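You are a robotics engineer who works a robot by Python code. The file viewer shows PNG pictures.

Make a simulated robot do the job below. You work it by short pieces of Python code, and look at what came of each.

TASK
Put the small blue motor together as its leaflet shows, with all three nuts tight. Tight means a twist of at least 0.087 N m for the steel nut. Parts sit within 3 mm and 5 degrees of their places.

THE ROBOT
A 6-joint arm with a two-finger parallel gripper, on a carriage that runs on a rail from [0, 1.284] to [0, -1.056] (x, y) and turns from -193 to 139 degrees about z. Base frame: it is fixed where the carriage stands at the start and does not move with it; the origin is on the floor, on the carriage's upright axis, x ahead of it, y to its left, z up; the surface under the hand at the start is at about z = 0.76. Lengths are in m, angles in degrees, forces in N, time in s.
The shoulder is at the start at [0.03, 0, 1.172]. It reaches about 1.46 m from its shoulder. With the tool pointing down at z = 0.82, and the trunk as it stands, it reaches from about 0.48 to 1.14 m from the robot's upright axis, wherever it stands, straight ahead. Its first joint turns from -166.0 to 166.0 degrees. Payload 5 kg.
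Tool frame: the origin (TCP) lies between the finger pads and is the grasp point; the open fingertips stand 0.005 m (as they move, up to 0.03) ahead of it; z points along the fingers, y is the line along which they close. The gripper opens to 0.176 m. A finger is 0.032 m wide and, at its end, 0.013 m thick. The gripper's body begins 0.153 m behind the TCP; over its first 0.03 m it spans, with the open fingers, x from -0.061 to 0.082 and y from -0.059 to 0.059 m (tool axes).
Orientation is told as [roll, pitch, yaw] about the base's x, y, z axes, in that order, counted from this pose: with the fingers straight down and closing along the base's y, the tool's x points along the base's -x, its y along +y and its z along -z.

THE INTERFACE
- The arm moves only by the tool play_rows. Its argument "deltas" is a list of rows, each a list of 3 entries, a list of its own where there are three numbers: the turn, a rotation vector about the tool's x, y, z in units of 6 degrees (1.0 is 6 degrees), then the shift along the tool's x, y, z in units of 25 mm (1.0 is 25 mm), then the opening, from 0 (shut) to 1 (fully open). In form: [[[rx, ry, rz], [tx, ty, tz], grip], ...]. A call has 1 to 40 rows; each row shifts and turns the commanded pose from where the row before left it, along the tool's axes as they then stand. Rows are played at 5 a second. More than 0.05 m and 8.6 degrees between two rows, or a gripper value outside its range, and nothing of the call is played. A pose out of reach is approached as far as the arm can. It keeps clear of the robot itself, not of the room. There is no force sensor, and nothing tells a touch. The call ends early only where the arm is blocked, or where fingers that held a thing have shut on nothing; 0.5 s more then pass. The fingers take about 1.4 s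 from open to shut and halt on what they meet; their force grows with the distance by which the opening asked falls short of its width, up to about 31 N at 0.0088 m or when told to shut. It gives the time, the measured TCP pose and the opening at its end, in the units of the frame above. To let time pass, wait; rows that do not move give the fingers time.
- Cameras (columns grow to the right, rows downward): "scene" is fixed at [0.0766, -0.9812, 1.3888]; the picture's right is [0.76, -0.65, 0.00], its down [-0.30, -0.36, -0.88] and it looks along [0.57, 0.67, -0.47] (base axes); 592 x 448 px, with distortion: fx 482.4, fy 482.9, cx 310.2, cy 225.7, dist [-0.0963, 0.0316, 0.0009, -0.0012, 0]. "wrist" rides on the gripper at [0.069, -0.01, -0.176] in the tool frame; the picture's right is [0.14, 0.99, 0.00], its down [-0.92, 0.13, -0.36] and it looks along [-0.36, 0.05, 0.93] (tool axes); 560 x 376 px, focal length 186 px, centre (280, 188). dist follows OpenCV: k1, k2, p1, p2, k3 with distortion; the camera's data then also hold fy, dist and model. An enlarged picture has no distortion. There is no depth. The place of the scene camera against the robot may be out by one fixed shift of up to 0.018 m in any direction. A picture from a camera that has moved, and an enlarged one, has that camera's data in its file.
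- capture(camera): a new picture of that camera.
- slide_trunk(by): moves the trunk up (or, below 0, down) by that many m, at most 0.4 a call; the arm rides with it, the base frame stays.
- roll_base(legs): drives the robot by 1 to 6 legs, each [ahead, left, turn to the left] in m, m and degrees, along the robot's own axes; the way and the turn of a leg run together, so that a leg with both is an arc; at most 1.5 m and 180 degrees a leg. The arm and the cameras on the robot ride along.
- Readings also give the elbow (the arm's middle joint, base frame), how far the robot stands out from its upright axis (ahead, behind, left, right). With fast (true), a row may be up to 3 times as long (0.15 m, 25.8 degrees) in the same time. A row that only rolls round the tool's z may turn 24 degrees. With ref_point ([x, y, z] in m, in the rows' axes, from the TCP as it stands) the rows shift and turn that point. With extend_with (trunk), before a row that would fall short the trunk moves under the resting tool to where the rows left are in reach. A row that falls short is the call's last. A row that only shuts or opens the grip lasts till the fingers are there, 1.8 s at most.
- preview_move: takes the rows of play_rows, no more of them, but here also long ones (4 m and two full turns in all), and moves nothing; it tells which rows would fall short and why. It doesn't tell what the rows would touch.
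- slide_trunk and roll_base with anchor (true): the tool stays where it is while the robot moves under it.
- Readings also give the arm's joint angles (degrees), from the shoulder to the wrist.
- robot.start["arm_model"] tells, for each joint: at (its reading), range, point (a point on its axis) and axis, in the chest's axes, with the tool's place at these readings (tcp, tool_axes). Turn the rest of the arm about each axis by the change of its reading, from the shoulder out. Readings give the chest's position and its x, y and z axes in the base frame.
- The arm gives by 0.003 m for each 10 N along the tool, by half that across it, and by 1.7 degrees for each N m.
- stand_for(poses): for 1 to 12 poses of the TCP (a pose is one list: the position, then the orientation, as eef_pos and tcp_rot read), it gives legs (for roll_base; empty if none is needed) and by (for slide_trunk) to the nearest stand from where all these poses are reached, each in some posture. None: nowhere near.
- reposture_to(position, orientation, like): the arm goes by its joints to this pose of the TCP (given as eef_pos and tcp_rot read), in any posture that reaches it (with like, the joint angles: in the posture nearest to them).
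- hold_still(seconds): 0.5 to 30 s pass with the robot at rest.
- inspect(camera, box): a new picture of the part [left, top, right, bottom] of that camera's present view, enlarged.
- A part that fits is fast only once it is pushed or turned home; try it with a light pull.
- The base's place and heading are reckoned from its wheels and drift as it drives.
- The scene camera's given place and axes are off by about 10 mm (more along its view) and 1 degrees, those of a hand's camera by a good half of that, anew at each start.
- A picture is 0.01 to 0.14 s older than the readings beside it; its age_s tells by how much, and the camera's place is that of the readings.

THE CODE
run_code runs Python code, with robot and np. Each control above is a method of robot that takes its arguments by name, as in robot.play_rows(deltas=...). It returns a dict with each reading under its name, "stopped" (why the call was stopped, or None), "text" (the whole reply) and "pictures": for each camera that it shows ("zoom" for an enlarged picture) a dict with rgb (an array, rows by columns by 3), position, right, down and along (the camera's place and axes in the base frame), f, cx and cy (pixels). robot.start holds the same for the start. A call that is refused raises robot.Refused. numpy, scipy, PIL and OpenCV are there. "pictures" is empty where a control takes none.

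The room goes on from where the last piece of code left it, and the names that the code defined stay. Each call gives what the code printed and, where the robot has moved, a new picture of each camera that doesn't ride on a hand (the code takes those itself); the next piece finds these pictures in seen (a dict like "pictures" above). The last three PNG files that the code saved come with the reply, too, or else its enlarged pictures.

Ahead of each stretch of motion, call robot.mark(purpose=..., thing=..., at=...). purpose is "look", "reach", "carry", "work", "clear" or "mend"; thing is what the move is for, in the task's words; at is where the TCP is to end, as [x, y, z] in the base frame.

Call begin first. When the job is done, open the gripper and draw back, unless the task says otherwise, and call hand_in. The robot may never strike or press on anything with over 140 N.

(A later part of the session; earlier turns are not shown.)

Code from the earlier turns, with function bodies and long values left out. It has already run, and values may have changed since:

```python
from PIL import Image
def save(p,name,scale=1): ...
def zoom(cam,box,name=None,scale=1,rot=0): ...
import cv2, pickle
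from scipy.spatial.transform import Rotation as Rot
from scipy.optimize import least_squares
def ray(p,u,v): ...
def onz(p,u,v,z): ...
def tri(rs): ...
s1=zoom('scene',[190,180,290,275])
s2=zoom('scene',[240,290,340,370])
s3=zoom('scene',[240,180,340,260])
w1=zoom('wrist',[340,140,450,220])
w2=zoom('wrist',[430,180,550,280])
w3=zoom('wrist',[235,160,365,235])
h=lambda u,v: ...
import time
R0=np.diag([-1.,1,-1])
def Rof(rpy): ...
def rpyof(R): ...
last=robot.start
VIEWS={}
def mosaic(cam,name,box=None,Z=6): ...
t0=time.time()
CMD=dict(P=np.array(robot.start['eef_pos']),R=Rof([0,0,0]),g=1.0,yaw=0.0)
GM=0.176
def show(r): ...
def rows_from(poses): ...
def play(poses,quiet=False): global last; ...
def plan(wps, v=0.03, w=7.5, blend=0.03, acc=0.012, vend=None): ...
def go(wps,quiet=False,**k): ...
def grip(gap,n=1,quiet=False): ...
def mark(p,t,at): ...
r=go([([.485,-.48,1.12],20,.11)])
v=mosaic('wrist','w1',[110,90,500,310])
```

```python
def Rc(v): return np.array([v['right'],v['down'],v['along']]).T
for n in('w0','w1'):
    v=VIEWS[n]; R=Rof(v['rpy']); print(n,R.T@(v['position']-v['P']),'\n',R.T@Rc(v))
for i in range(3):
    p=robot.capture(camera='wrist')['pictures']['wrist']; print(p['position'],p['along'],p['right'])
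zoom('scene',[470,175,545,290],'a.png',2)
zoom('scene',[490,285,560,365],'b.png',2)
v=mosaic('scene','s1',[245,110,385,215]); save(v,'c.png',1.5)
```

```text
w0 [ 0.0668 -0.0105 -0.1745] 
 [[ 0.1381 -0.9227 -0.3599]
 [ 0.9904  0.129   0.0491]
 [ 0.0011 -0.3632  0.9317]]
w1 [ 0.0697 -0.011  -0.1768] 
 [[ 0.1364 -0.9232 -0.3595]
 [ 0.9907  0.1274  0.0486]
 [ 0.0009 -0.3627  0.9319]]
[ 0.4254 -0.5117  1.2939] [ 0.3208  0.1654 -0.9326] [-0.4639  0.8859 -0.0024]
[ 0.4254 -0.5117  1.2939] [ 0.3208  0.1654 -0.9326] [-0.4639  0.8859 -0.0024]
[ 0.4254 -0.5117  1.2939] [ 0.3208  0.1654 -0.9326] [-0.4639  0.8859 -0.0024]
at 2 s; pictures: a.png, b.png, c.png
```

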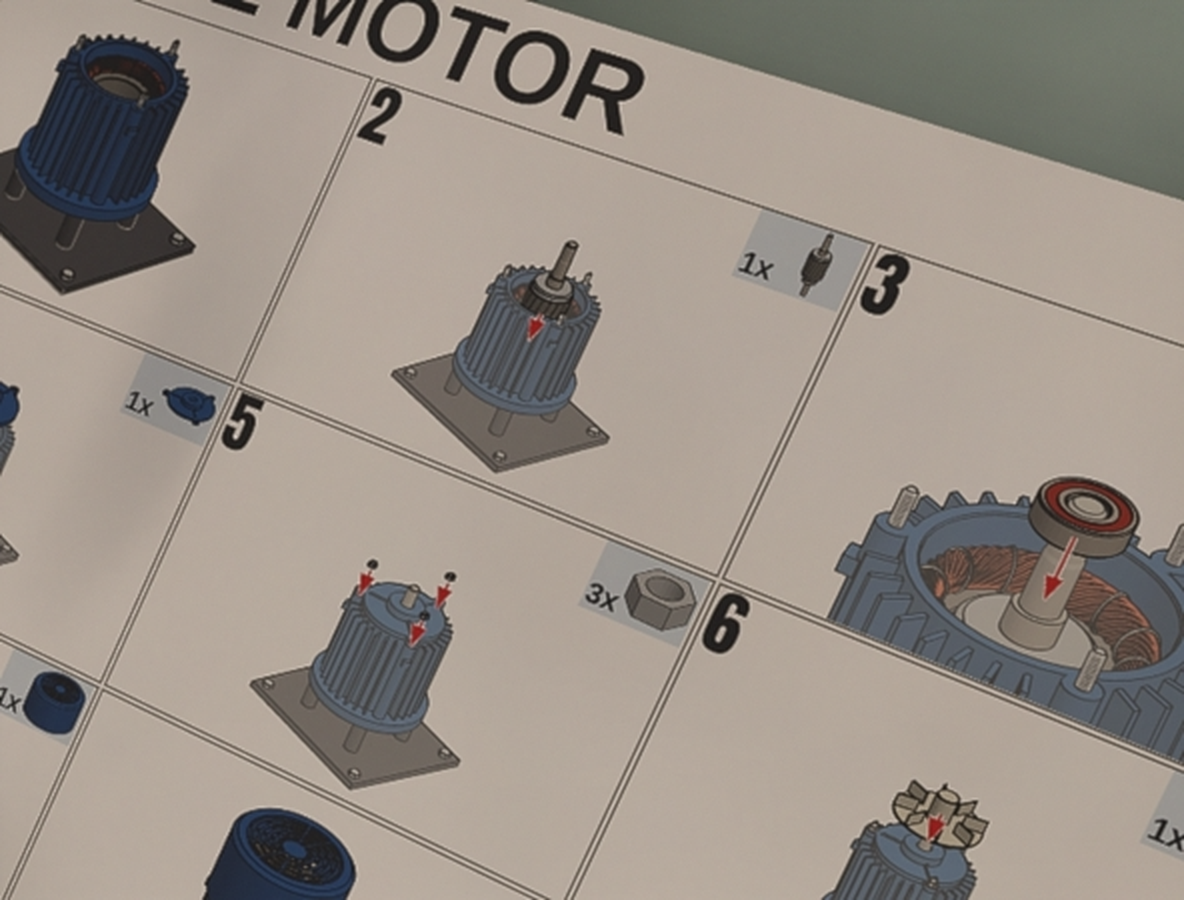

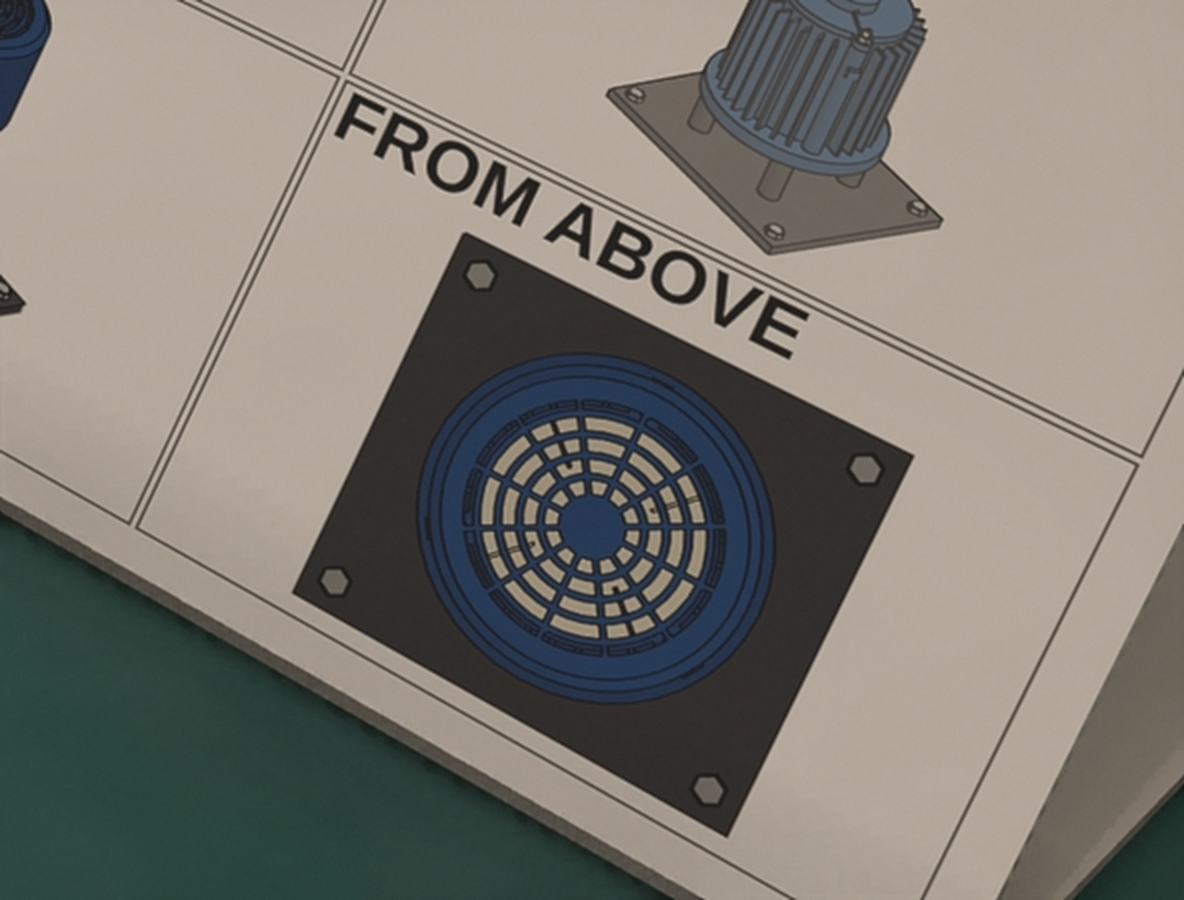

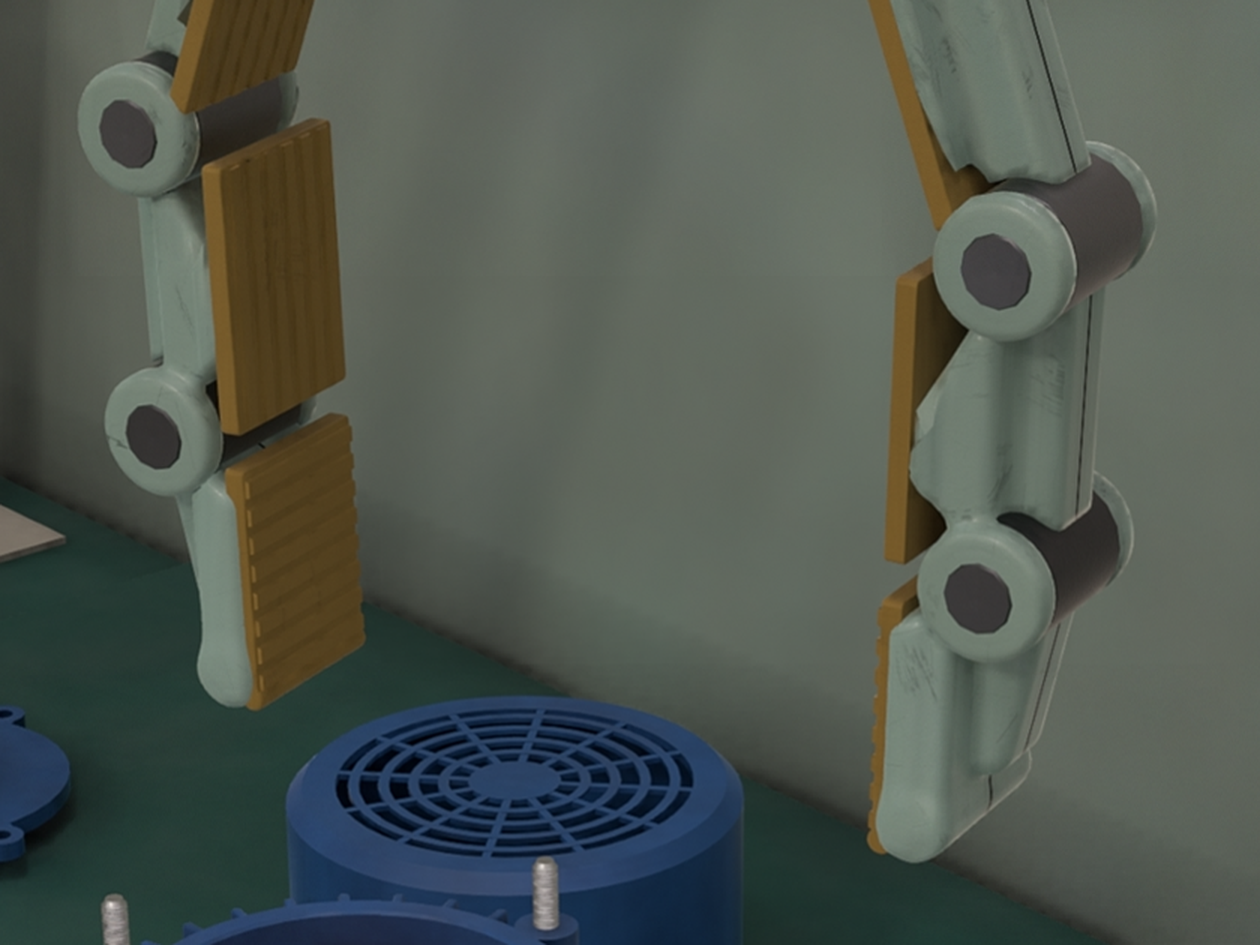

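```python
VIEWS['w0'].update(cP=np.array(robot.start['eef_pos']),cR=Rof([0,0,0]))
for n in('w1','s1'): VIEWS[n].update(cP=CMD['P'].copy(),cR=CMD['R'].copy())
_mos=mosaic
def mosaic(cam,name,box=None,Z=6):
    v=_mos(cam,name,box,Z); v.update(cP=CMD['P'].copy(),cR=CMD['R'].copy()); return v
r=go([([.54,-.27,1.085],40,.07)])
v=mosaic('wrist','w2',[110,50,500,310]); save(v,'a.png',.66)
v=mosaic('scene','s2',[200,90,300,190])
```

```text
t 5.0 pos [0.5415, -0.2681, 1.0836] rot [0.0, 0.2, 40.2] gap 0.0711 q [27.6, 19.8, 0.0, 123.6, -0.4, 36.7, -67.5] stopped None | err mm [ 1.5  1.9 -1.4]
at 5 s; pictures: scene, a.png
```

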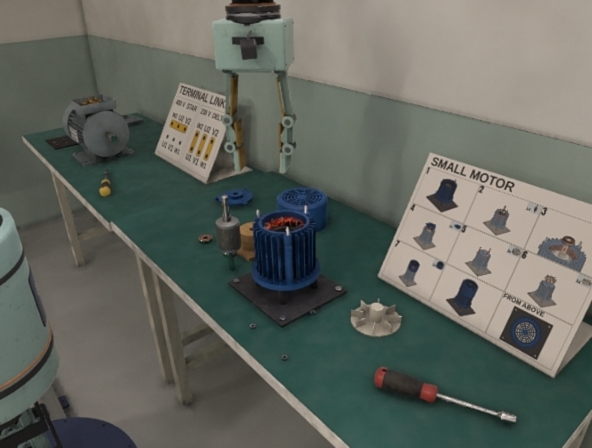

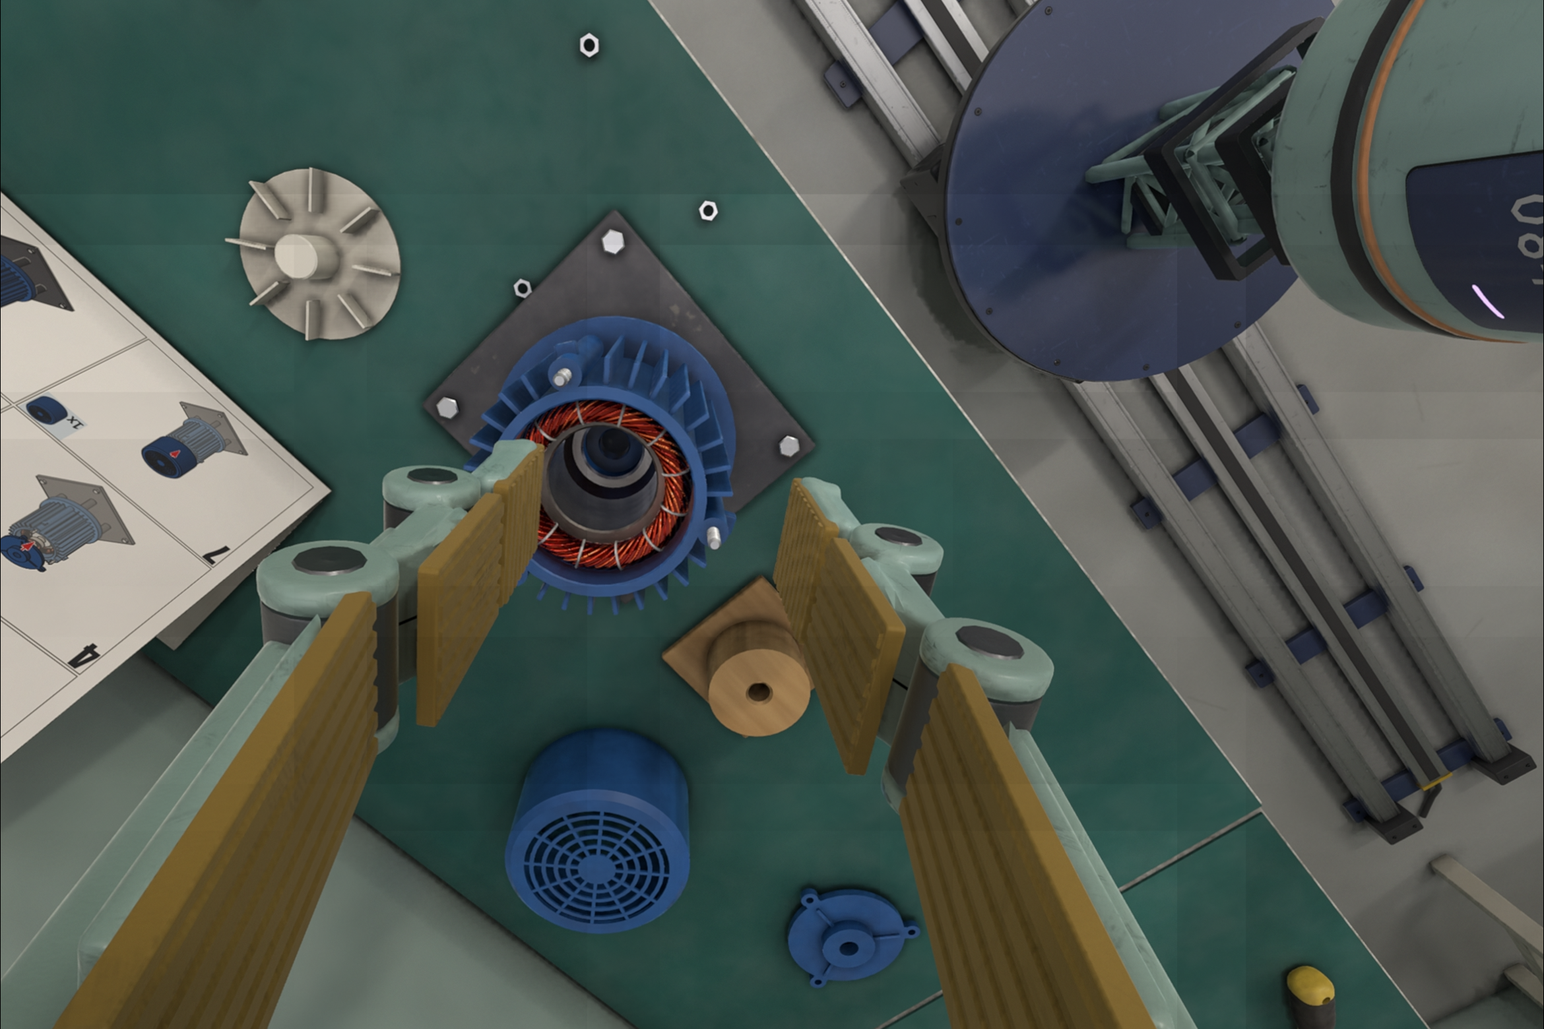

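```python
OBS={}
def addobs(vn,s,d):
    for k,(u,v) in d.items(): OBS[(vn,k)]=(u/s,v/s,1.5)
addobs('w0',.6,dict(nutA=(857,101),nutB=(980,125),bolt1=(933.5,185),bolt2=(1121,210),fan=(766.5,323),shaft=(1406,356),shield=(1378,479),ear1=(1424,438),ear2=(1360,513),ear3=(1316,463),studF=(1101,344),studL=(1243,360)))
addobs('w1',.66,dict(nutA=(746.5,190),nutB=(876,271),nutC=(741.5,378.5),bolt1=(807,323),bolt3=(708,485),fan=(575,425.5),shaft=(1181,628),studF=(870,514),studR=(861,660),cowl=(945,810)))
addobs('w2',.66,dict(nutA=(589,45),nutB=(708.5,210.5),nutC=(522,288.5),bolt1=(613,241),bolt2=(789.5,446),bolt3=(447,408),fan=(296,256.5),studF=(559.5,379.5),studL=(716,543),cowl=(598,869),shield=(849,948),ear1=(912,932),ear2=(817.5,982.5),ear3=(808.5,900),wood=(759.5,692)))
addobs('s0',1,dict(nutA=(595.5,1095.5),nutB=(405,905.5),nutC=(767,823.5),bolt1=(587,852),bolt2=(306,630),bolt3=(922,677),fan=(1151,790),shaft=(237,128),studF=(615,313),studL=(436,210),studR=(723.5,184),cowl=(703,130),shield=(302.5,110.5),ear1=(189,135),ear2=(362,86.5),ear3=(360.5,166.5)))
CAMT=np.array([.069,-.01,-.176]); CAMR=Rot.from_matrix(Rof([0,0,0]).T@Rc(VIEWS['w0'])).as_matrix()
CAL=dict(ct=np.zeros(3),cr=np.zeros(3),st=np.zeros(3),sr=np.zeros(3)); PTS={}
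rv=lambda a: Rot.from_rotvec(a).as_matrix()
SC=VIEWS['s0']; SCR=Rot.from_matrix(Rc(SC)).as_matrix()
def toolpose(v,d=None):
    d=v.get('d',np.zeros(6)) if d is None else d
    return v['cP']+d[:3], rv(d[3:])@v['cR']
def campose(v,cal=None,d=None):
    cal=cal or CAL
    if v['cam']=='scene': return SC['position']+cal['st'], rv(cal['sr'])@SCR
    P,R=toolpose(v,d); return P+R@(CAMT+cal['ct']), R@rv(cal['cr'])@CAMR
def proj(v,X,cp=None):
    o,R=cp or campose(v); c=(np.asarray(X)-o)@R
    return np.stack([v['cx']+v['f']*c[...,0]/c[...,2],v['cy']+v['f']*c[...,1]/c[...,2]],-1)
def vray(v,u,w):
    o,R=campose(v); d=R@np.array([(u-v['cx'])/v['f'],(w-v['cy'])/v['f'],1]); return o,d/np.linalg.norm(d)
def vonz(v,u,w,z):
    o,d=vray(v,u,w); return o+d*(z-o[2])/d[2]
SAMEZ=[['nutA','nutB','nutC'],['bolt1','bolt2','bolt3'],['ear1','ear2','ear3'],['studF','studL','studR']]
def BA(verbose=True,sp=.0006,sr=.002):
    names=sorted({k for _,k in OBS}); names=[n for n in names if sum(k==n for _,k in OBS)>1]
    wv=sorted({v for v,_ in OBS if VIEWS[v]['cam']=='wrist'})
    for n in names:
        if n not in PTS: PTS[n]=tri([vray(VIEWS[v],*o[:2]) for (v,k),o in OBS.items() if k==n])[0]
    x0=np.r_[CAL['ct'],CAL['cr'],CAL['st'],CAL['sr'],np.concatenate([VIEWS[v].get('d',np.zeros(6)) for v in wv]),np.concatenate([PTS[n] for n in names])]
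    by={}
    for (v,k),o in OBS.items():
        if k in names: by.setdefault(v,[]).append((names.index(k),)+tuple(o))
    by={v:np.array(a) for v,a in by.items()}
    def un(x): return dict(ct=x[:3],cr=x[3:6],st=x[6:9],sr=x[9:12]),dict(zip(wv,x[12:12+6*len(wv)].reshape(-1,6))),x[12+6*len(wv):].reshape(-1,3)
    def f(x):
        cal,D,X=un(x); r=[]
        for v,a in by.items():
            r.append(((proj(VIEWS[v],X[a[:,0].astype(int)],campose(VIEWS[v],cal,D.get(v)))-a[:,1:3])/a[:,3:4]).ravel())
        r+=[cal['ct']/.005,cal['cr']/.01,cal['st']/.02,cal['sr']/.02]
        for v in wv: r+=[D[v][:3]/sp*VIEWS[v].get('pw',1),D[v][3:]/sr*VIEWS[v].get('pw',1)]
        for g in SAMEZ:
            z=np.array([X[names.index(n),2] for n in g if n in names])
            if len(z): r.append((z-z.mean())/.0001)
        return np.concatenate(r)
    s=least_squares(f,x0,x_scale=.001,loss='soft_l1',f_scale=2); cal,D,X=un(s.x); CAL.update(cal)
    for v in wv: VIEWS[v]['d']=D[v]
    sd=np.sqrt(np.diag(np.linalg.inv(s.jac.T@s.jac))); cs,_,Xs=un(sd)
    for n,x in zip(names,X): PTS[n]=x
    if verbose:
        print('cost',s.cost,len(s.fun)-len(s.x))
        for k in cal: print(k,cal[k]*1000,'+-',cs[k]*1000)
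        for v in wv: print(v,np.round(D[v]*1000,2))
        for n,x,e in zip(names,X,Xs): print(n,x,np.round(e*1000,1),{v:np.round(proj(VIEWS[v],x)-o[:2],1).tolist() for (v,k),o in OBS.items() if k==n and np.abs(proj(VIEWS[v],x)-o[:2]).max()>1.5*o[2]})
BA()
```

```text
cost 11.045393680925683 68
ct [-2.6898  1.2541 -0.441 ] +- [4.3145 4.0702 4.8658]
cr [ 0.9245 -1.5163  1.8448] +- [2.5968 4.0616 6.2074]
st [-8.1763  1.5918 -6.8981] +- [4.5594 5.6421 5.4512]
sr [8.8021 6.7105 7.1129] +- [2.5831 3.4061 6.2775]
w0 [-0.08 -0.18  0.05 -0.3  -1.32 -0.09]
w1 [ 0.21  0.33 -0.32 -0.51  0.5  -3.1 ]
w2 [-0.12 -0.14  0.27  0.    0.84  3.11]
bolt1 [ 0.5164 -0.3526  0.7713] [5.2 4.  6.5] {}
bolt2 [ 0.5163 -0.1792  0.7713] [5.2 4.4 6.5] {}
bolt3 [ 0.6695 -0.3523  0.7713] [6.5 4.9 6.5] {}
cowl [ 0.8207 -0.0426  0.8387] [8.2 7.  6.7] {}
ear1 [0.7129 0.242  0.7714] [8.  9.7 7.6] {}
ear2 [0.8148 0.2355 0.7714] [ 9.1 10.2  7.6] {}
ear3 [0.7581 0.1506 0.7714] [8.3 9.  7.6] {}
fan [ 0.6614 -0.471   0.7925] [6.4 4.8 6.4] {}
nutA [ 0.4547 -0.4378  0.7622] [4.8 3.7 6.5] {}
nutB [ 0.4607 -0.3261  0.7622] [4.8 3.7 6.5] {}
nutC [ 0.5793 -0.3716  0.7622] [5.8 4.3 6.5] {}
shaft [ 0.542  -0.1188  0.9491] [5.4 5.  5.9] {}
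shield [0.7608 0.2079 0.7825] [8.5 9.9 7.7] {}
studF [ 0.5635 -0.3168  0.9439] [5.4 4.2 5.7] {}
studL [ 0.5627 -0.216   0.9439] [5.4 4.3 5.7] {}
studR [ 0.651  -0.2659  0.9439] [6.1 4.8 5.7] {}
at 5 s; pictures: none, as the robot has not moved
```

```python
mark('reach','rotor',[.542,-.119,.95])
r=go([([.542,-.125,1.04],53,.05),([.542,-.119,1.0],53,.05)])
v=mosaic('wrist','w3',[110,0,450,300]); save(v,'a.png',.66)
v=mosaic('scene','s3',[180,120,280,270]); save(v,'b.png',1.2)
```

```text
t 7.3 pos [0.5423, -0.1217, 0.9997] rot [0.1, 0.2, 52.8] gap 0.0489 q [13.2, 23.7, 0.0, 133.3, -0.1, 23.0, -65.9] stopped None | err mm [ 0.3 -2.7 -0.3]
at 7 s; pictures: scene, a.png, b.png
```

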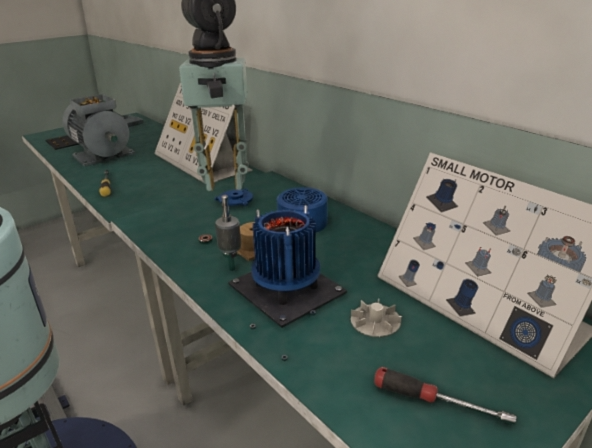

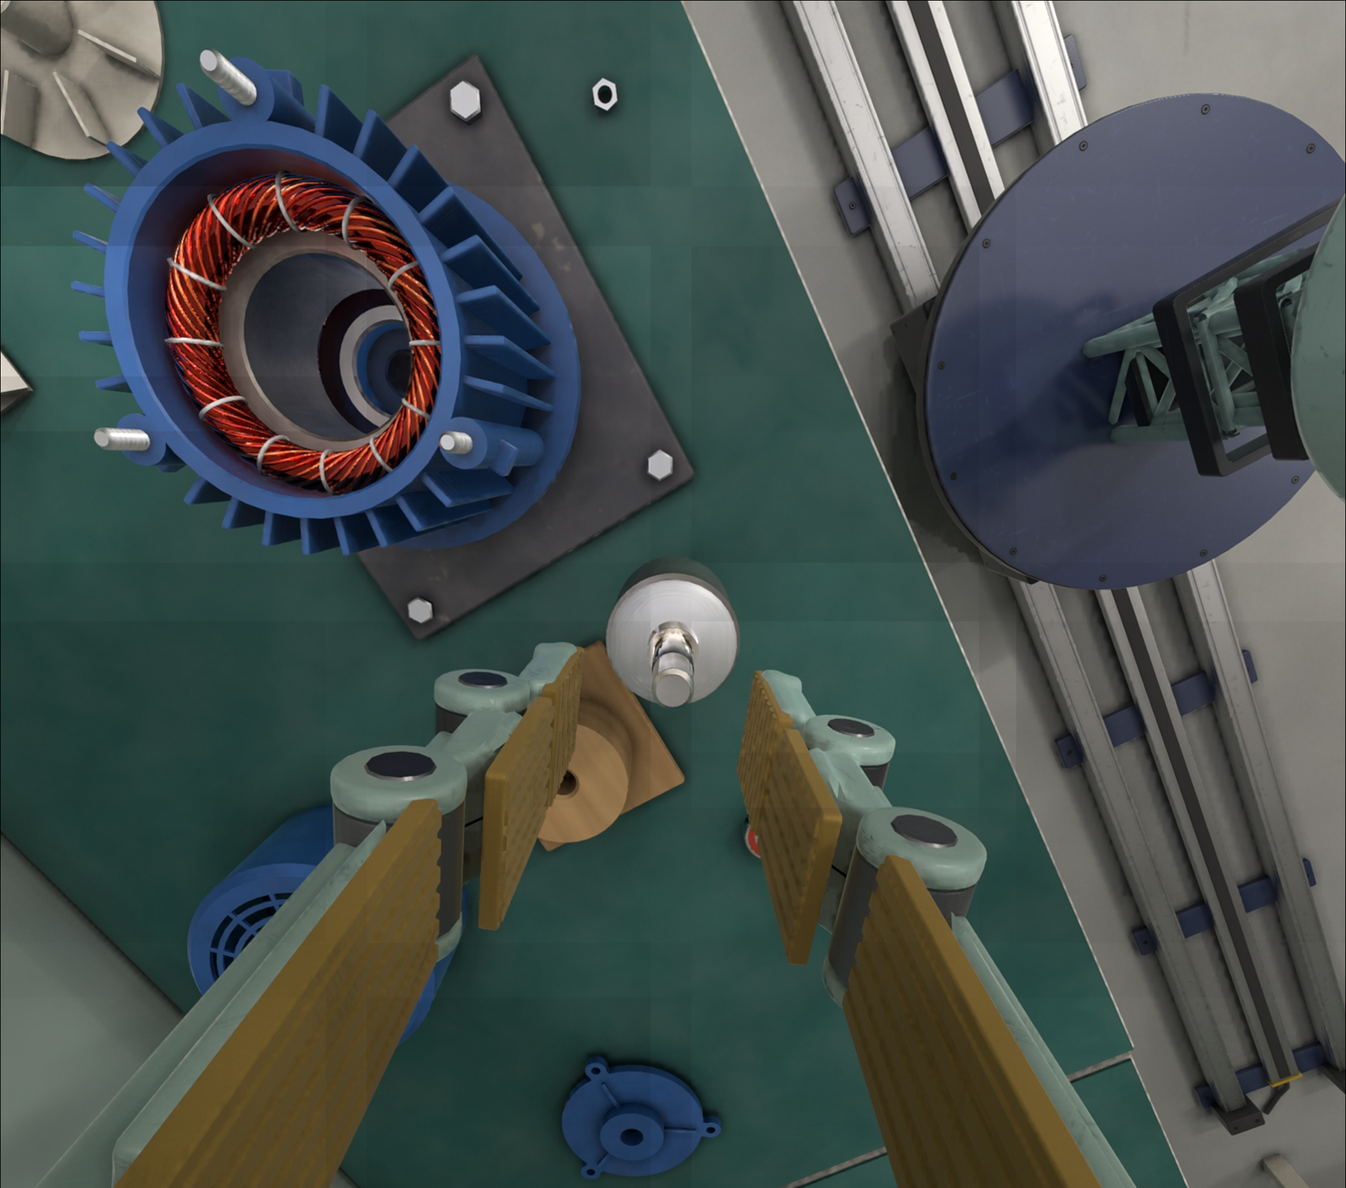

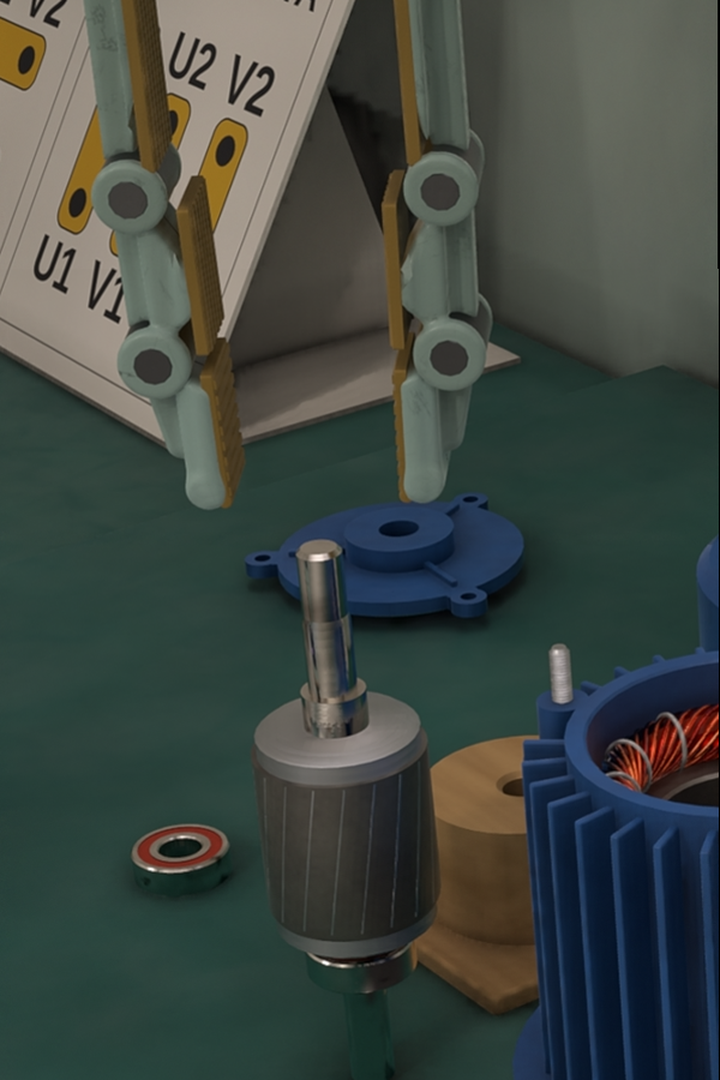

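```python
from scipy.ndimage import map_coordinates, gaussian_filter1d
addobs('w3',.66,dict(nutB=(604.5,94),bolt1=(465,101),bolt2=(659.5,465),bolt4=(419.5,610.5),studF=(209.5,59),studL=(448.5,441),studR=(100,437),shaft=(673,687),shield=(632,1137),ear1=(711,1129.5),ear2=(590,1172),ear3=(595.5,1070.5),wood=(567,784)))
BA(False)
def ortho(v,X,hs,n=200,R=np.eye(3)):
    g=((np.arange(n)+.5)/n*2-1)*hs; xx,yy=np.meshgrid(g,-g)
    uv=proj(v,np.asarray(X)+np.stack([xx,yy,0*xx],-1)@R.T).astype(np.float32)-.5
    return cv2.remap(v['rgb'],uv[...,0],uv[...,1],cv2.INTER_CUBIC)
def circfit(v,X,r,w,pol=0,R=np.eye(3),arc=None,fixr=False,hexa=False,it=2):
    # edge along radii of a circle in the plane R[:,:2] through X; pol +1: brighter outward
    X=np.array(X,float); ph=0
    for _ in range(it):
        a=np.radians(np.arange(0,360,3.) if arc is None else np.concatenate([np.arange(p,q,2.) for p,q in arc])); rr=np.linspace(r-w,r+w,61)
        e=np.stack([np.cos(a),np.sin(a),0*a],-1)@R.T
        uv=proj(v,X+e[:,None]*rr[None,:,None]).astype(np.float32)-.5
        S=cv2.remap(v['rgb'].astype(np.float32),uv[...,0],uv[...,1],cv2.INTER_CUBIC)
        G=gaussian_filter1d(S,1.5,axis=1,order=1); G=np.linalg.norm(G,axis=2) if pol==0 else (pol*G.mean(2) if np.isscalar(pol) else G@np.array(pol))
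        k=G[:,1:-1].argmax(1)+1; i=np.arange(len(a)); g0,g1,g2=G[i,k-1],G[i,k],G[i,k+1]
        re=rr[k]+np.clip(.5*(g0-g2)/(g0-2*g1+g2-1e-9),-1,1)*(rr[1]-rr[0]); p=np.stack([np.cos(a),np.sin(a)],-1)*re[:,None]
        ok=g1>.3*np.median(g1); p=p[ok]
        def f(x):
            q=p-x[:2]
            if hexa:
                an=x[3]+np.arange(6)*np.pi/3; return (q@np.array([np.cos(an),np.sin(an)])).max(1)-x[2]
            return np.linalg.norm(q,axis=1)-(r if fixr else x[2])
        ss=[least_squares(lambda x:f(x*np.array([1e-3,1e-3,1e-3,1]))*1e3,[0,0,r*1e3,h],loss='soft_l1',f_scale=.1) for h in ([0,.35,.7] if hexa else [0])]
        s=min(ss,key=lambda s:s.cost)
        s=least_squares(lambda x:f(x*np.array([1e-3,1e-3,1e-3,1]))*1e3,s.x,loss='cauchy',f_scale=.1)
        X=X+R@np.r_[s.x[:2]*1e-3,0]; ro=s.x[2]*1e-3; ph=np.degrees(s.x[3])%60
        if not hexa: r=ro; w*=.7
    return dict(X=X,r=ro,inl=float(np.mean(np.abs(s.fun)<.2)),ph=ph,uv=proj(v,X))
def tile(v,X,hs,lab='',rs=(),n=200,R=np.eye(3),hexa=None):
    im=np.ascontiguousarray(ortho(v,X,hs,n,R))
    for r in rs:
        for a in np.radians(np.arange(0,360,15)):
            q=r if hexa is None else r/np.cos((a-np.radians(hexa)+np.pi/6)%(np.pi/3)-np.pi/6)
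            cv2.circle(im,(int(n/2+q/hs*n/2*np.cos(a)),int(n/2-q/hs*n/2*np.sin(a))),1,(0,255,0),-1)
    cv2.drawMarker(im,(n//2,n//2),(255,0,255),cv2.MARKER_CROSS,9); cv2.putText(im,lab,(2,12),0,.42,(255,255,0),1); return im
def sheet(ts,name,c=7):
    ts=list(ts)+[ts[0]*0]*((-len(ts))%c); Image.fromarray(np.vstack([np.hstack(ts[i:i+c]) for i in range(0,len(ts),c)])).save(name)
ts=[]
for k in sorted(PTS):
    for vn in('w0','w1','w2','w3','s0'):
        if (vn,k) in OBS:
            v=VIEWS[vn]; ts.append(tile(v,vonz(v,*OBS[vn,k][:2],PTS[k][2]),{'fan':.016,'cowl':.016,'shield':.025,'wood':.04}.get(k,.01),vn+k,n=160))
sheet(ts,'a.png',10)
```

```text
at 7 s; pictures: a.png
```

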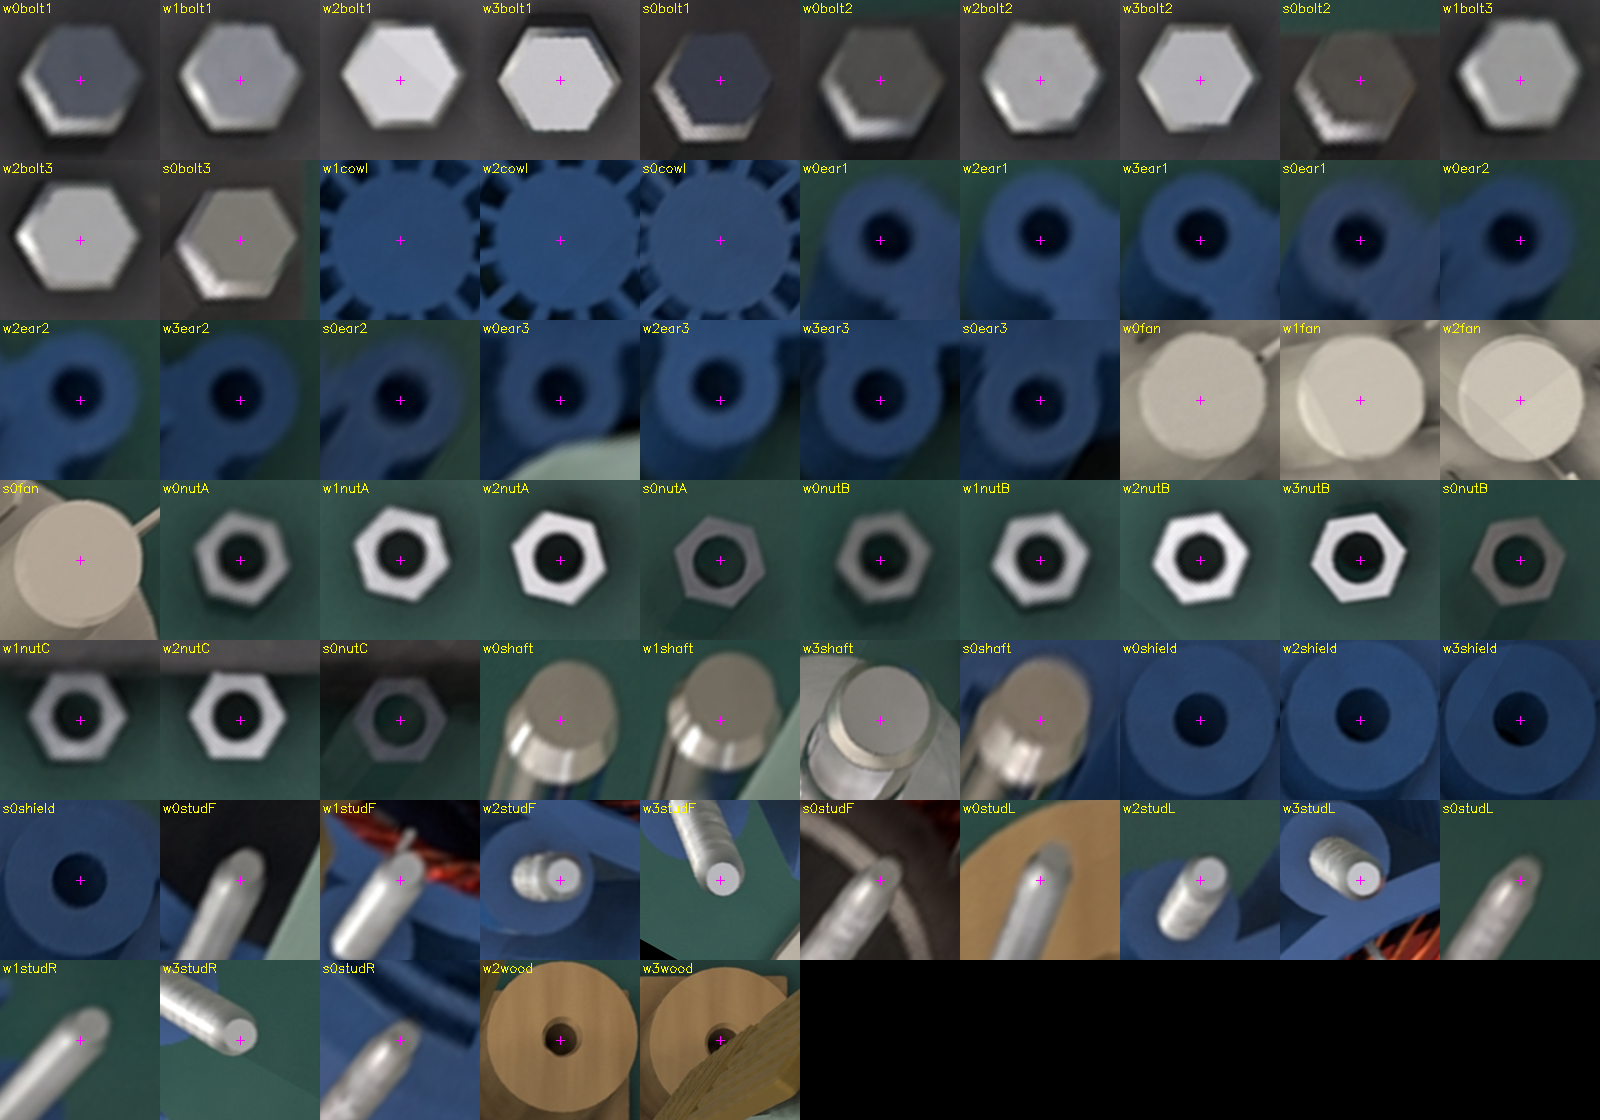

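```python
LM=dict(nutA=(.0032,.001,1),nutB=(.0032,.001,1),nutC=(.0032,.001,1),ear1=(.0032,.0016,1),ear2=(.0032,.0016,1),ear3=(.0032,.0016,1),shield=(.0083,.002,1),fan=(.0125,.0015,-1),wood=(.0375,.003,(-1,0,0)),cowl=(.0525,.002,1),rim=(.0468,.002,0))
man={('w0','bolt1'):(88,72),('w1','bolt1'):(85,72),('w2','bolt1'):(85,73),('w3','bolt1'):(79,85),('s0','bolt1'):(80,78),('w0','bolt2'):(88,74),('w2','bolt2'):(84,72),('w3','bolt2'):(76,80),('s0','bolt2'):(84,78),('w1','bolt3'):(87,68),('w2','bolt3'):(85,77),('s0','bolt3'):(84,76),
('w0','shaft'):(86,66),('w1','shaft'):(88,60),('w3','shaft'):(85,71),('s0','shaft'):(85,63),('w0','studF'):(87,66),('w1','studF'):(88,69),('w2','studF'):(83,76),('w3','studF'):(83,80),('s0','studF'):(84,73),('w0','studL'):(96,60),('w2','studL'):(90,75),('w3','studL'):(84,78),('s0','studL'):(85,74),('w1','studR'):(93,64),('w3','studR'):(81,75),('s0','studR'):(84,77)}
for (vn,k),(a,b) in man.items():
    v=VIEWS[vn]; X=vonz(v,*OBS[vn,k][:2],PTS[k][2])+np.array([a-80,80-b,0])*.000125; OBS[vn,k]=(*proj(v,X),.7)
BA(False)
c=(PTS['studF']+PTS['studL']+PTS['studR'])/3; print(c)
PTS['rim']=tri([vray(VIEWS['s0'],594,279),(c,np.array([0,0,1.]))])[0]; print(PTS['rim'])
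ts=[]
for (vn,k) in list(OBS)+[('w2','rim'),('w3','rim'),('s0','rim')]:
    if k in LM:
        v=VIEWS[vn]; X=vonz(v,*OBS[vn,k][:2],PTS[k][2]) if (vn,k) in OBS else PTS[k]; f=circfit(v,X,*LM[k])
        ts.append(tile(v,f['X'],LM[k][0]*1.2+.004,f"{vn}{k} {f['r']*1e3:.2f} {f['inl']:.1f}",[f['r']],n=180)); OBS[vn,k]=(*f['uv'],.4)
sheet(ts,'a.png',8); save(VIEWS['s2'],'b.png',1.5)
```

```text
[ 0.5966 -0.2623  0.9422]
[ 0.5966 -0.2624  0.9243]
at 7 s; pictures: a.png, b.png
```

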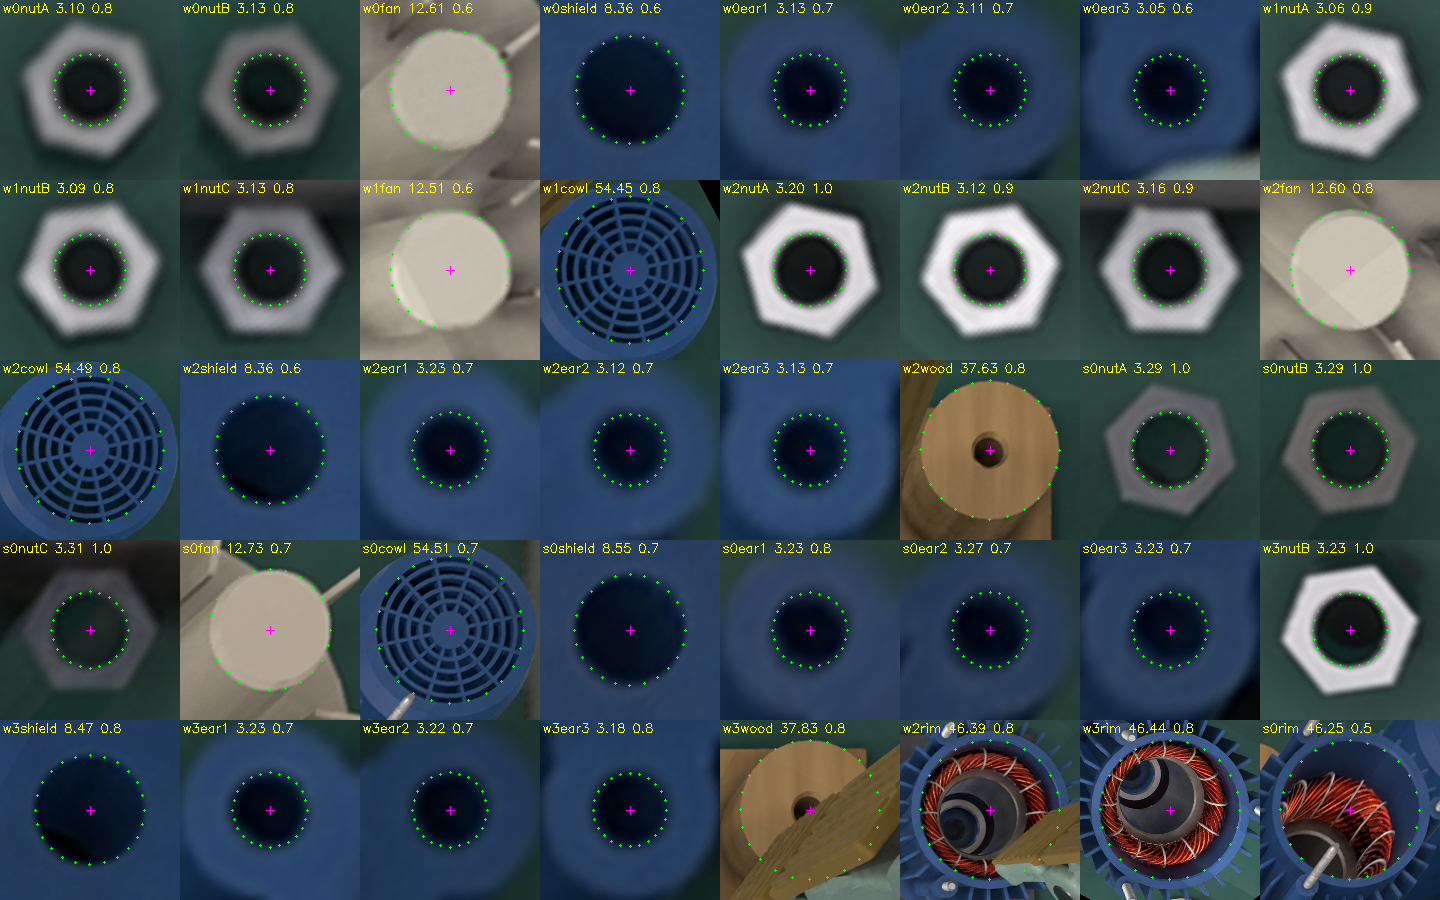

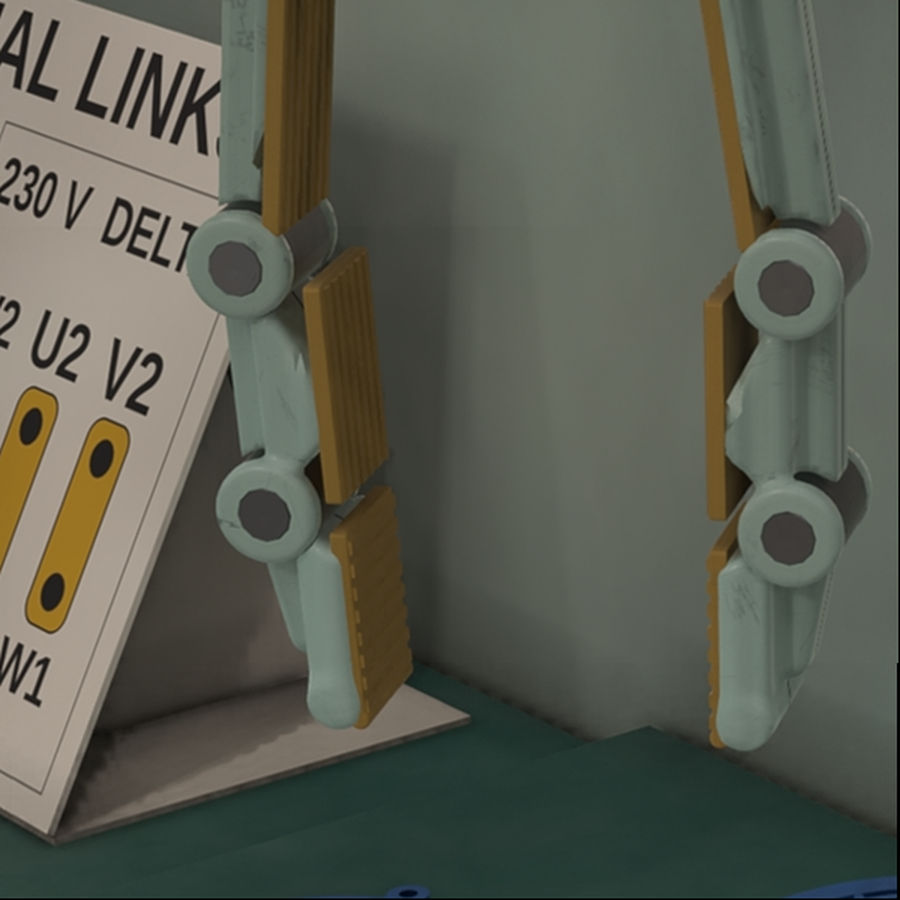

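```python
TOBS={}
def addt(vn,s,d,sig=1.5):
    for k,(u,v) in d.items(): TOBS[(vn,k)]=(u/s,v/s,sig if k[0] in 'ul' else 2.5)
addt('w1',.66,dict(lm=(331,311),lp=(992,398),um=(182,398),up=(1122,513),fm=(467,281),bm=(465,385),fp=(871,335),bp=(844,430)))
addt('s1',1.5,dict(up=(128,133),lp=(153,437),um=(996,271),lm=(978,598),fp=(260,708),bp=(366,640),fm=(868,848)))
addt('w2',.66,dict(lm=(433,475),lp=(898,536),um=(329,560),up=(989,642),fm=(543,446),bm=(538,545),fp=(795,479),bp=(776,578)))
addt('s2',1.5,dict(up=(236,268),lp=(265,514),um=(785,288),lm=(787,538),fp=(367,727),bp=(413,670),fm=(711,745)))
addt('w3',.66,dict(lm=(482,679),lp=(850,727),um=(401,765),up=(923,831),fm=(583,648),bm=(575,745),fp=(755,671),bp=(738,770)))
addt('s3',1.2,dict(up=(126,200),lp=(152,367),um=(440,192),lm=(448,358),fp=(231,506),bp=(245,465),fm=(401,499)))
TP={}; XCAP=np.array([.02,.016])
def tpt(k,t,xc):
    s=1 if k[1]=='p' else -1
    return {'u':(xc[0],s*t[0],t[1]),'l':(xc[0],s*t[2],t[3]),'f':(xc[1],s*t[4],t[5]),'b':(-xc[1],s*t[4],t[5])}[k[0]]
SAMEZ[1].append('bolt4')
def BA(verbose=True,sp=.0006,sr=.002):
    global XCAP
    names=sorted({k for _,k in OBS}); names=[n for n in names if sum(k==n for _,k in OBS)>1]
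    wv=sorted({v for v,_ in OBS if VIEWS[v]['cam']=='wrist'}); tv=sorted({v[1:] for v,_ in TOBS})
    for n in names:
        if n not in PTS: PTS[n]=tri([vray(VIEWS[v],*o[:2]) for (v,k),o in OBS.items() if k==n])[0]
    x0=np.r_[CAL['ct'],CAL['cr'],CAL['st'],CAL['sr'],np.concatenate([VIEWS[v].get('d',np.zeros(6)) for v in wv]),np.concatenate([PTS[n] for n in names]),XCAP,np.concatenate([TP.get(t,[.04,-.06,.04,-.01,.03,.03]) for t in tv])]
    by={}
    for (v,k),o in OBS.items():
        if k in names: by.setdefault(v,[]).append((names.index(k),)+tuple(o))
    by={v:np.array(a) for v,a in by.items()}; a_=12+6*len(wv); b_=a_+3*len(names)
    tb={}
    for (v,k),o in TOBS.items(): tb.setdefault(v,[]).append((k,o))
    def un(x): return dict(ct=x[:3],cr=x[3:6],st=x[6:9],sr=x[9:12]),dict(zip(wv,x[12:a_].reshape(-1,6))),x[a_:b_].reshape(-1,3),x[b_:b_+2],dict(zip(tv,x[b_+2:].reshape(-1,6)))
    def tres(v,cal,D,xc,T):
        w='w'+v[1:]; P,R=toolpose(VIEWS[w],D[w]); o=np.array([o for _,o in tb[v]])
        return proj(VIEWS[v],P+np.array([tpt(k,T[v[1:]],xc) for k,_ in tb[v]])@R.T,campose(VIEWS[v],cal,D[w]))-o[:,:2],o[:,2:]
    def f(x):
        cal,D,X,xc,T=un(x); r=[]
        for v,a in by.items():
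            r.append(((proj(VIEWS[v],X[a[:,0].astype(int)],campose(VIEWS[v],cal,D.get(v)))-a[:,1:3])/a[:,3:4]).ravel())
        for v in tb:
            e,sg=tres(v,cal,D,xc,T); r.append((e/sg).ravel())
        r+=[cal['ct']/np.array([.005,.005,.0002]),cal['cr']/.01,cal['st']/.02,cal['sr']/.02]
        for v in wv: r+=[D[v][:3]/sp*VIEWS[v].get('pw',1),D[v][3:]/sr*VIEWS[v].get('pw',1)]
        for g in SAMEZ:
            z=np.array([X[names.index(n),2] for n in g if n in names])
            if len(z): r.append((z-z.mean())/.0001)
        return np.concatenate(r)
    s=least_squares(f,x0,x_scale=.001,loss='soft_l1',f_scale=2); cal,D,X,XCAP,T=un(s.x); CAL.update(cal); TP.update(T)
    for v in wv: VIEWS[v]['d']=D[v]
    sd=np.sqrt(np.diag(np.linalg.pinv(s.jac.T@s.jac))); cs,_,Xs,_,_=un(sd)
    for n,x in zip(names,X): PTS[n]=x
    if verbose:
        print('cost',s.cost,len(s.fun)-len(s.x),XCAP,T)
        for k in cal: print(k,cal[k]*1000,'+-',cs[k]*1000)
        for v in wv: print(v,np.round(D[v]*1000,2))
        for n,x,e in zip(names,X,Xs): print(n,x,np.round(e*1000,1),{v:np.round(proj(VIEWS[v],x)-o[:2],1).tolist() for (v,k),o in OBS.items() if k==n and np.abs(proj(VIEWS[v],x)-o[:2]).max()>2*o[2]})
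        if verbose>1:
            for v in tb: print(v,np.round(tres(v,cal,D,XCAP,T)[0],1).tolist())
BA(False)
def fitcaps(vn,t=None):
    v=VIEWS[vn]; P,R=toolpose(VIEWS['w'+vn[1:]]); ts=[]
    for k in('up','um','lp','lm'):
        if (vn,k) not in TOBS: continue
        o,d=vray(v,*TOBS[vn,k][:2]); X=o+d*((P+R[:,0]*XCAP[0]-o)@R[:,0])/(d@R[:,0]); Rr=R[:,[1,2,0]]
        f=circfit(v,X,.005,.0018,1,Rr); TOBS[vn,k]=(*f['uv'],.5); ts.append(tile(v,f['X'],.01,f"{vn}{k} {f['r']*1e3:.2f} {f['inl']:.1f}",[f['r']],150,Rr))
    return ts
sheet(sum([fitcaps(a+b) for a in 'ws' for b in '123'],[]),'a.png',8)
BA(2)
```

```text
cost 47.54504297430917 164 [0.0168 0.0154] {'1': array([ 0.0753, -0.0709,  0.0741, -0.0207,  0.0565,  0.024 ]), '2': array([ 0.055 , -0.0659,  0.0538, -0.0158,  0.0362,  0.0287]), '3': array([ 0.0439, -0.0653,  0.0426, -0.0152,  0.0249,  0.0296])}
ct [ 0.1501  4.2139 -0.0011] +- [0.3129 0.1039 0.2   ]
cr [ 1.5297 -0.6209  4.0678] +- [0.5392 1.0169 0.4548]
st [-8.5893  6.0729 -6.3383] +- [1.0928 1.277  0.8723]
sr [7.7268 8.7988 6.7881] +- [0.838  1.0619 1.0751]
w0 [-0.45 -0.87 -0.06 -0.27 -1.39  1.32]
w1 [ 0.21  0.88 -1.36 -1.54 -1.23 -3.25]
w2 [ 0.85  0.91  0.34 -1.51  2.08  5.11]
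w3 [-0.52 -0.92  0.74  1.18  0.81 -1.56]
bolt1 [ 0.5133 -0.3513  0.7728] [0.5 0.5 1. ] {}
bolt2 [ 0.513  -0.179   0.7729] [0.6 0.7 1. ] {}
bolt3 [ 0.6658 -0.3512  0.7728] [0.7 0.6 1. ] {}
cowl [ 0.8174 -0.0428  0.8383] [1.  1.1 1.1] {}
ear1 [0.7093 0.2407 0.7718] [1.  1.8 1.4] {}
ear2 [0.8099 0.2339 0.7718] [1.2 1.8 1.4] {}
ear3 [0.7538 0.1502 0.7718] [1.  1.6 1.4] {}
fan [ 0.6574 -0.4698  0.7934] [0.6 0.6 1. ] {}
nutA [ 0.4514 -0.4367  0.764 ] [0.5 0.5 1. ] {}
nutB [ 0.4575 -0.3256  0.764 ] [0.5 0.5 1. ] {}
nutC [ 0.5752 -0.3708  0.764 ] [0.6 0.5 1. ] {}
rim [ 0.5894 -0.2649  0.9271] [0.5 0.5 0.8] {}
shaft [ 0.5392 -0.1178  0.9498] [0.5 0.7 0.8] {}
shield [0.7577 0.2084 0.7817] [1.1 1.8 1.4] {}
studF [ 0.5603 -0.3154  0.9449] [0.4 0.5 0.7] {}
studL [ 0.5603 -0.2146  0.9448] [0.5 0.6 0.7] {}
studR [ 0.6477 -0.2648  0.9448] [0.5 0.6 0.7] {}
wood [ 0.6393 -0.0643  0.8116] [0.7 0.9 1.4] {}
w1 [[0.1, -0.4], [-0.0, 0.7], [-0.6, -0.9], [-0.7, 0.3], [0.1, 0.3], [-2.2, -0.7], [-5.1, -1.3], [-0.1, 3.4]]
s1 [[0.2, -0.2], [0.1, -0.1], [-0.3, -0.0], [0.0, 0.2], [1.1, -0.5], [-2.7, 2.6], [1.8, -1.4]]
w2 [[0.3, 0.7], [0.5, -0.9], [0.3, 0.4], [0.3, -0.2], [0.7, -1.0], [-2.8, 1.3], [-0.7, -0.6], [-1.7, -3.1]]
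s2 [[-0.1, 0.0], [-0.1, -0.0], [0.1, 0.1], [-0.0, -0.0], [0.6, -1.5], [-1.7, 1.4], [0.7, -1.5]]
w3 [[0.1, 1.0], [0.2, -1.1], [-0.0, 0.3], [-0.1, -0.1], [0.8, -0.3], [-1.1, 3.7], [0.9, -0.7], [-0.2, -3.0]]
s3 [[-0.2, 0.2], [-0.1, 0.0], [0.0, 0.1], [0.1, -0.1], [0.6, -0.6], [-0.4, -0.5], [0.0, 0.9]]
at 7 s; pictures: a.png
```

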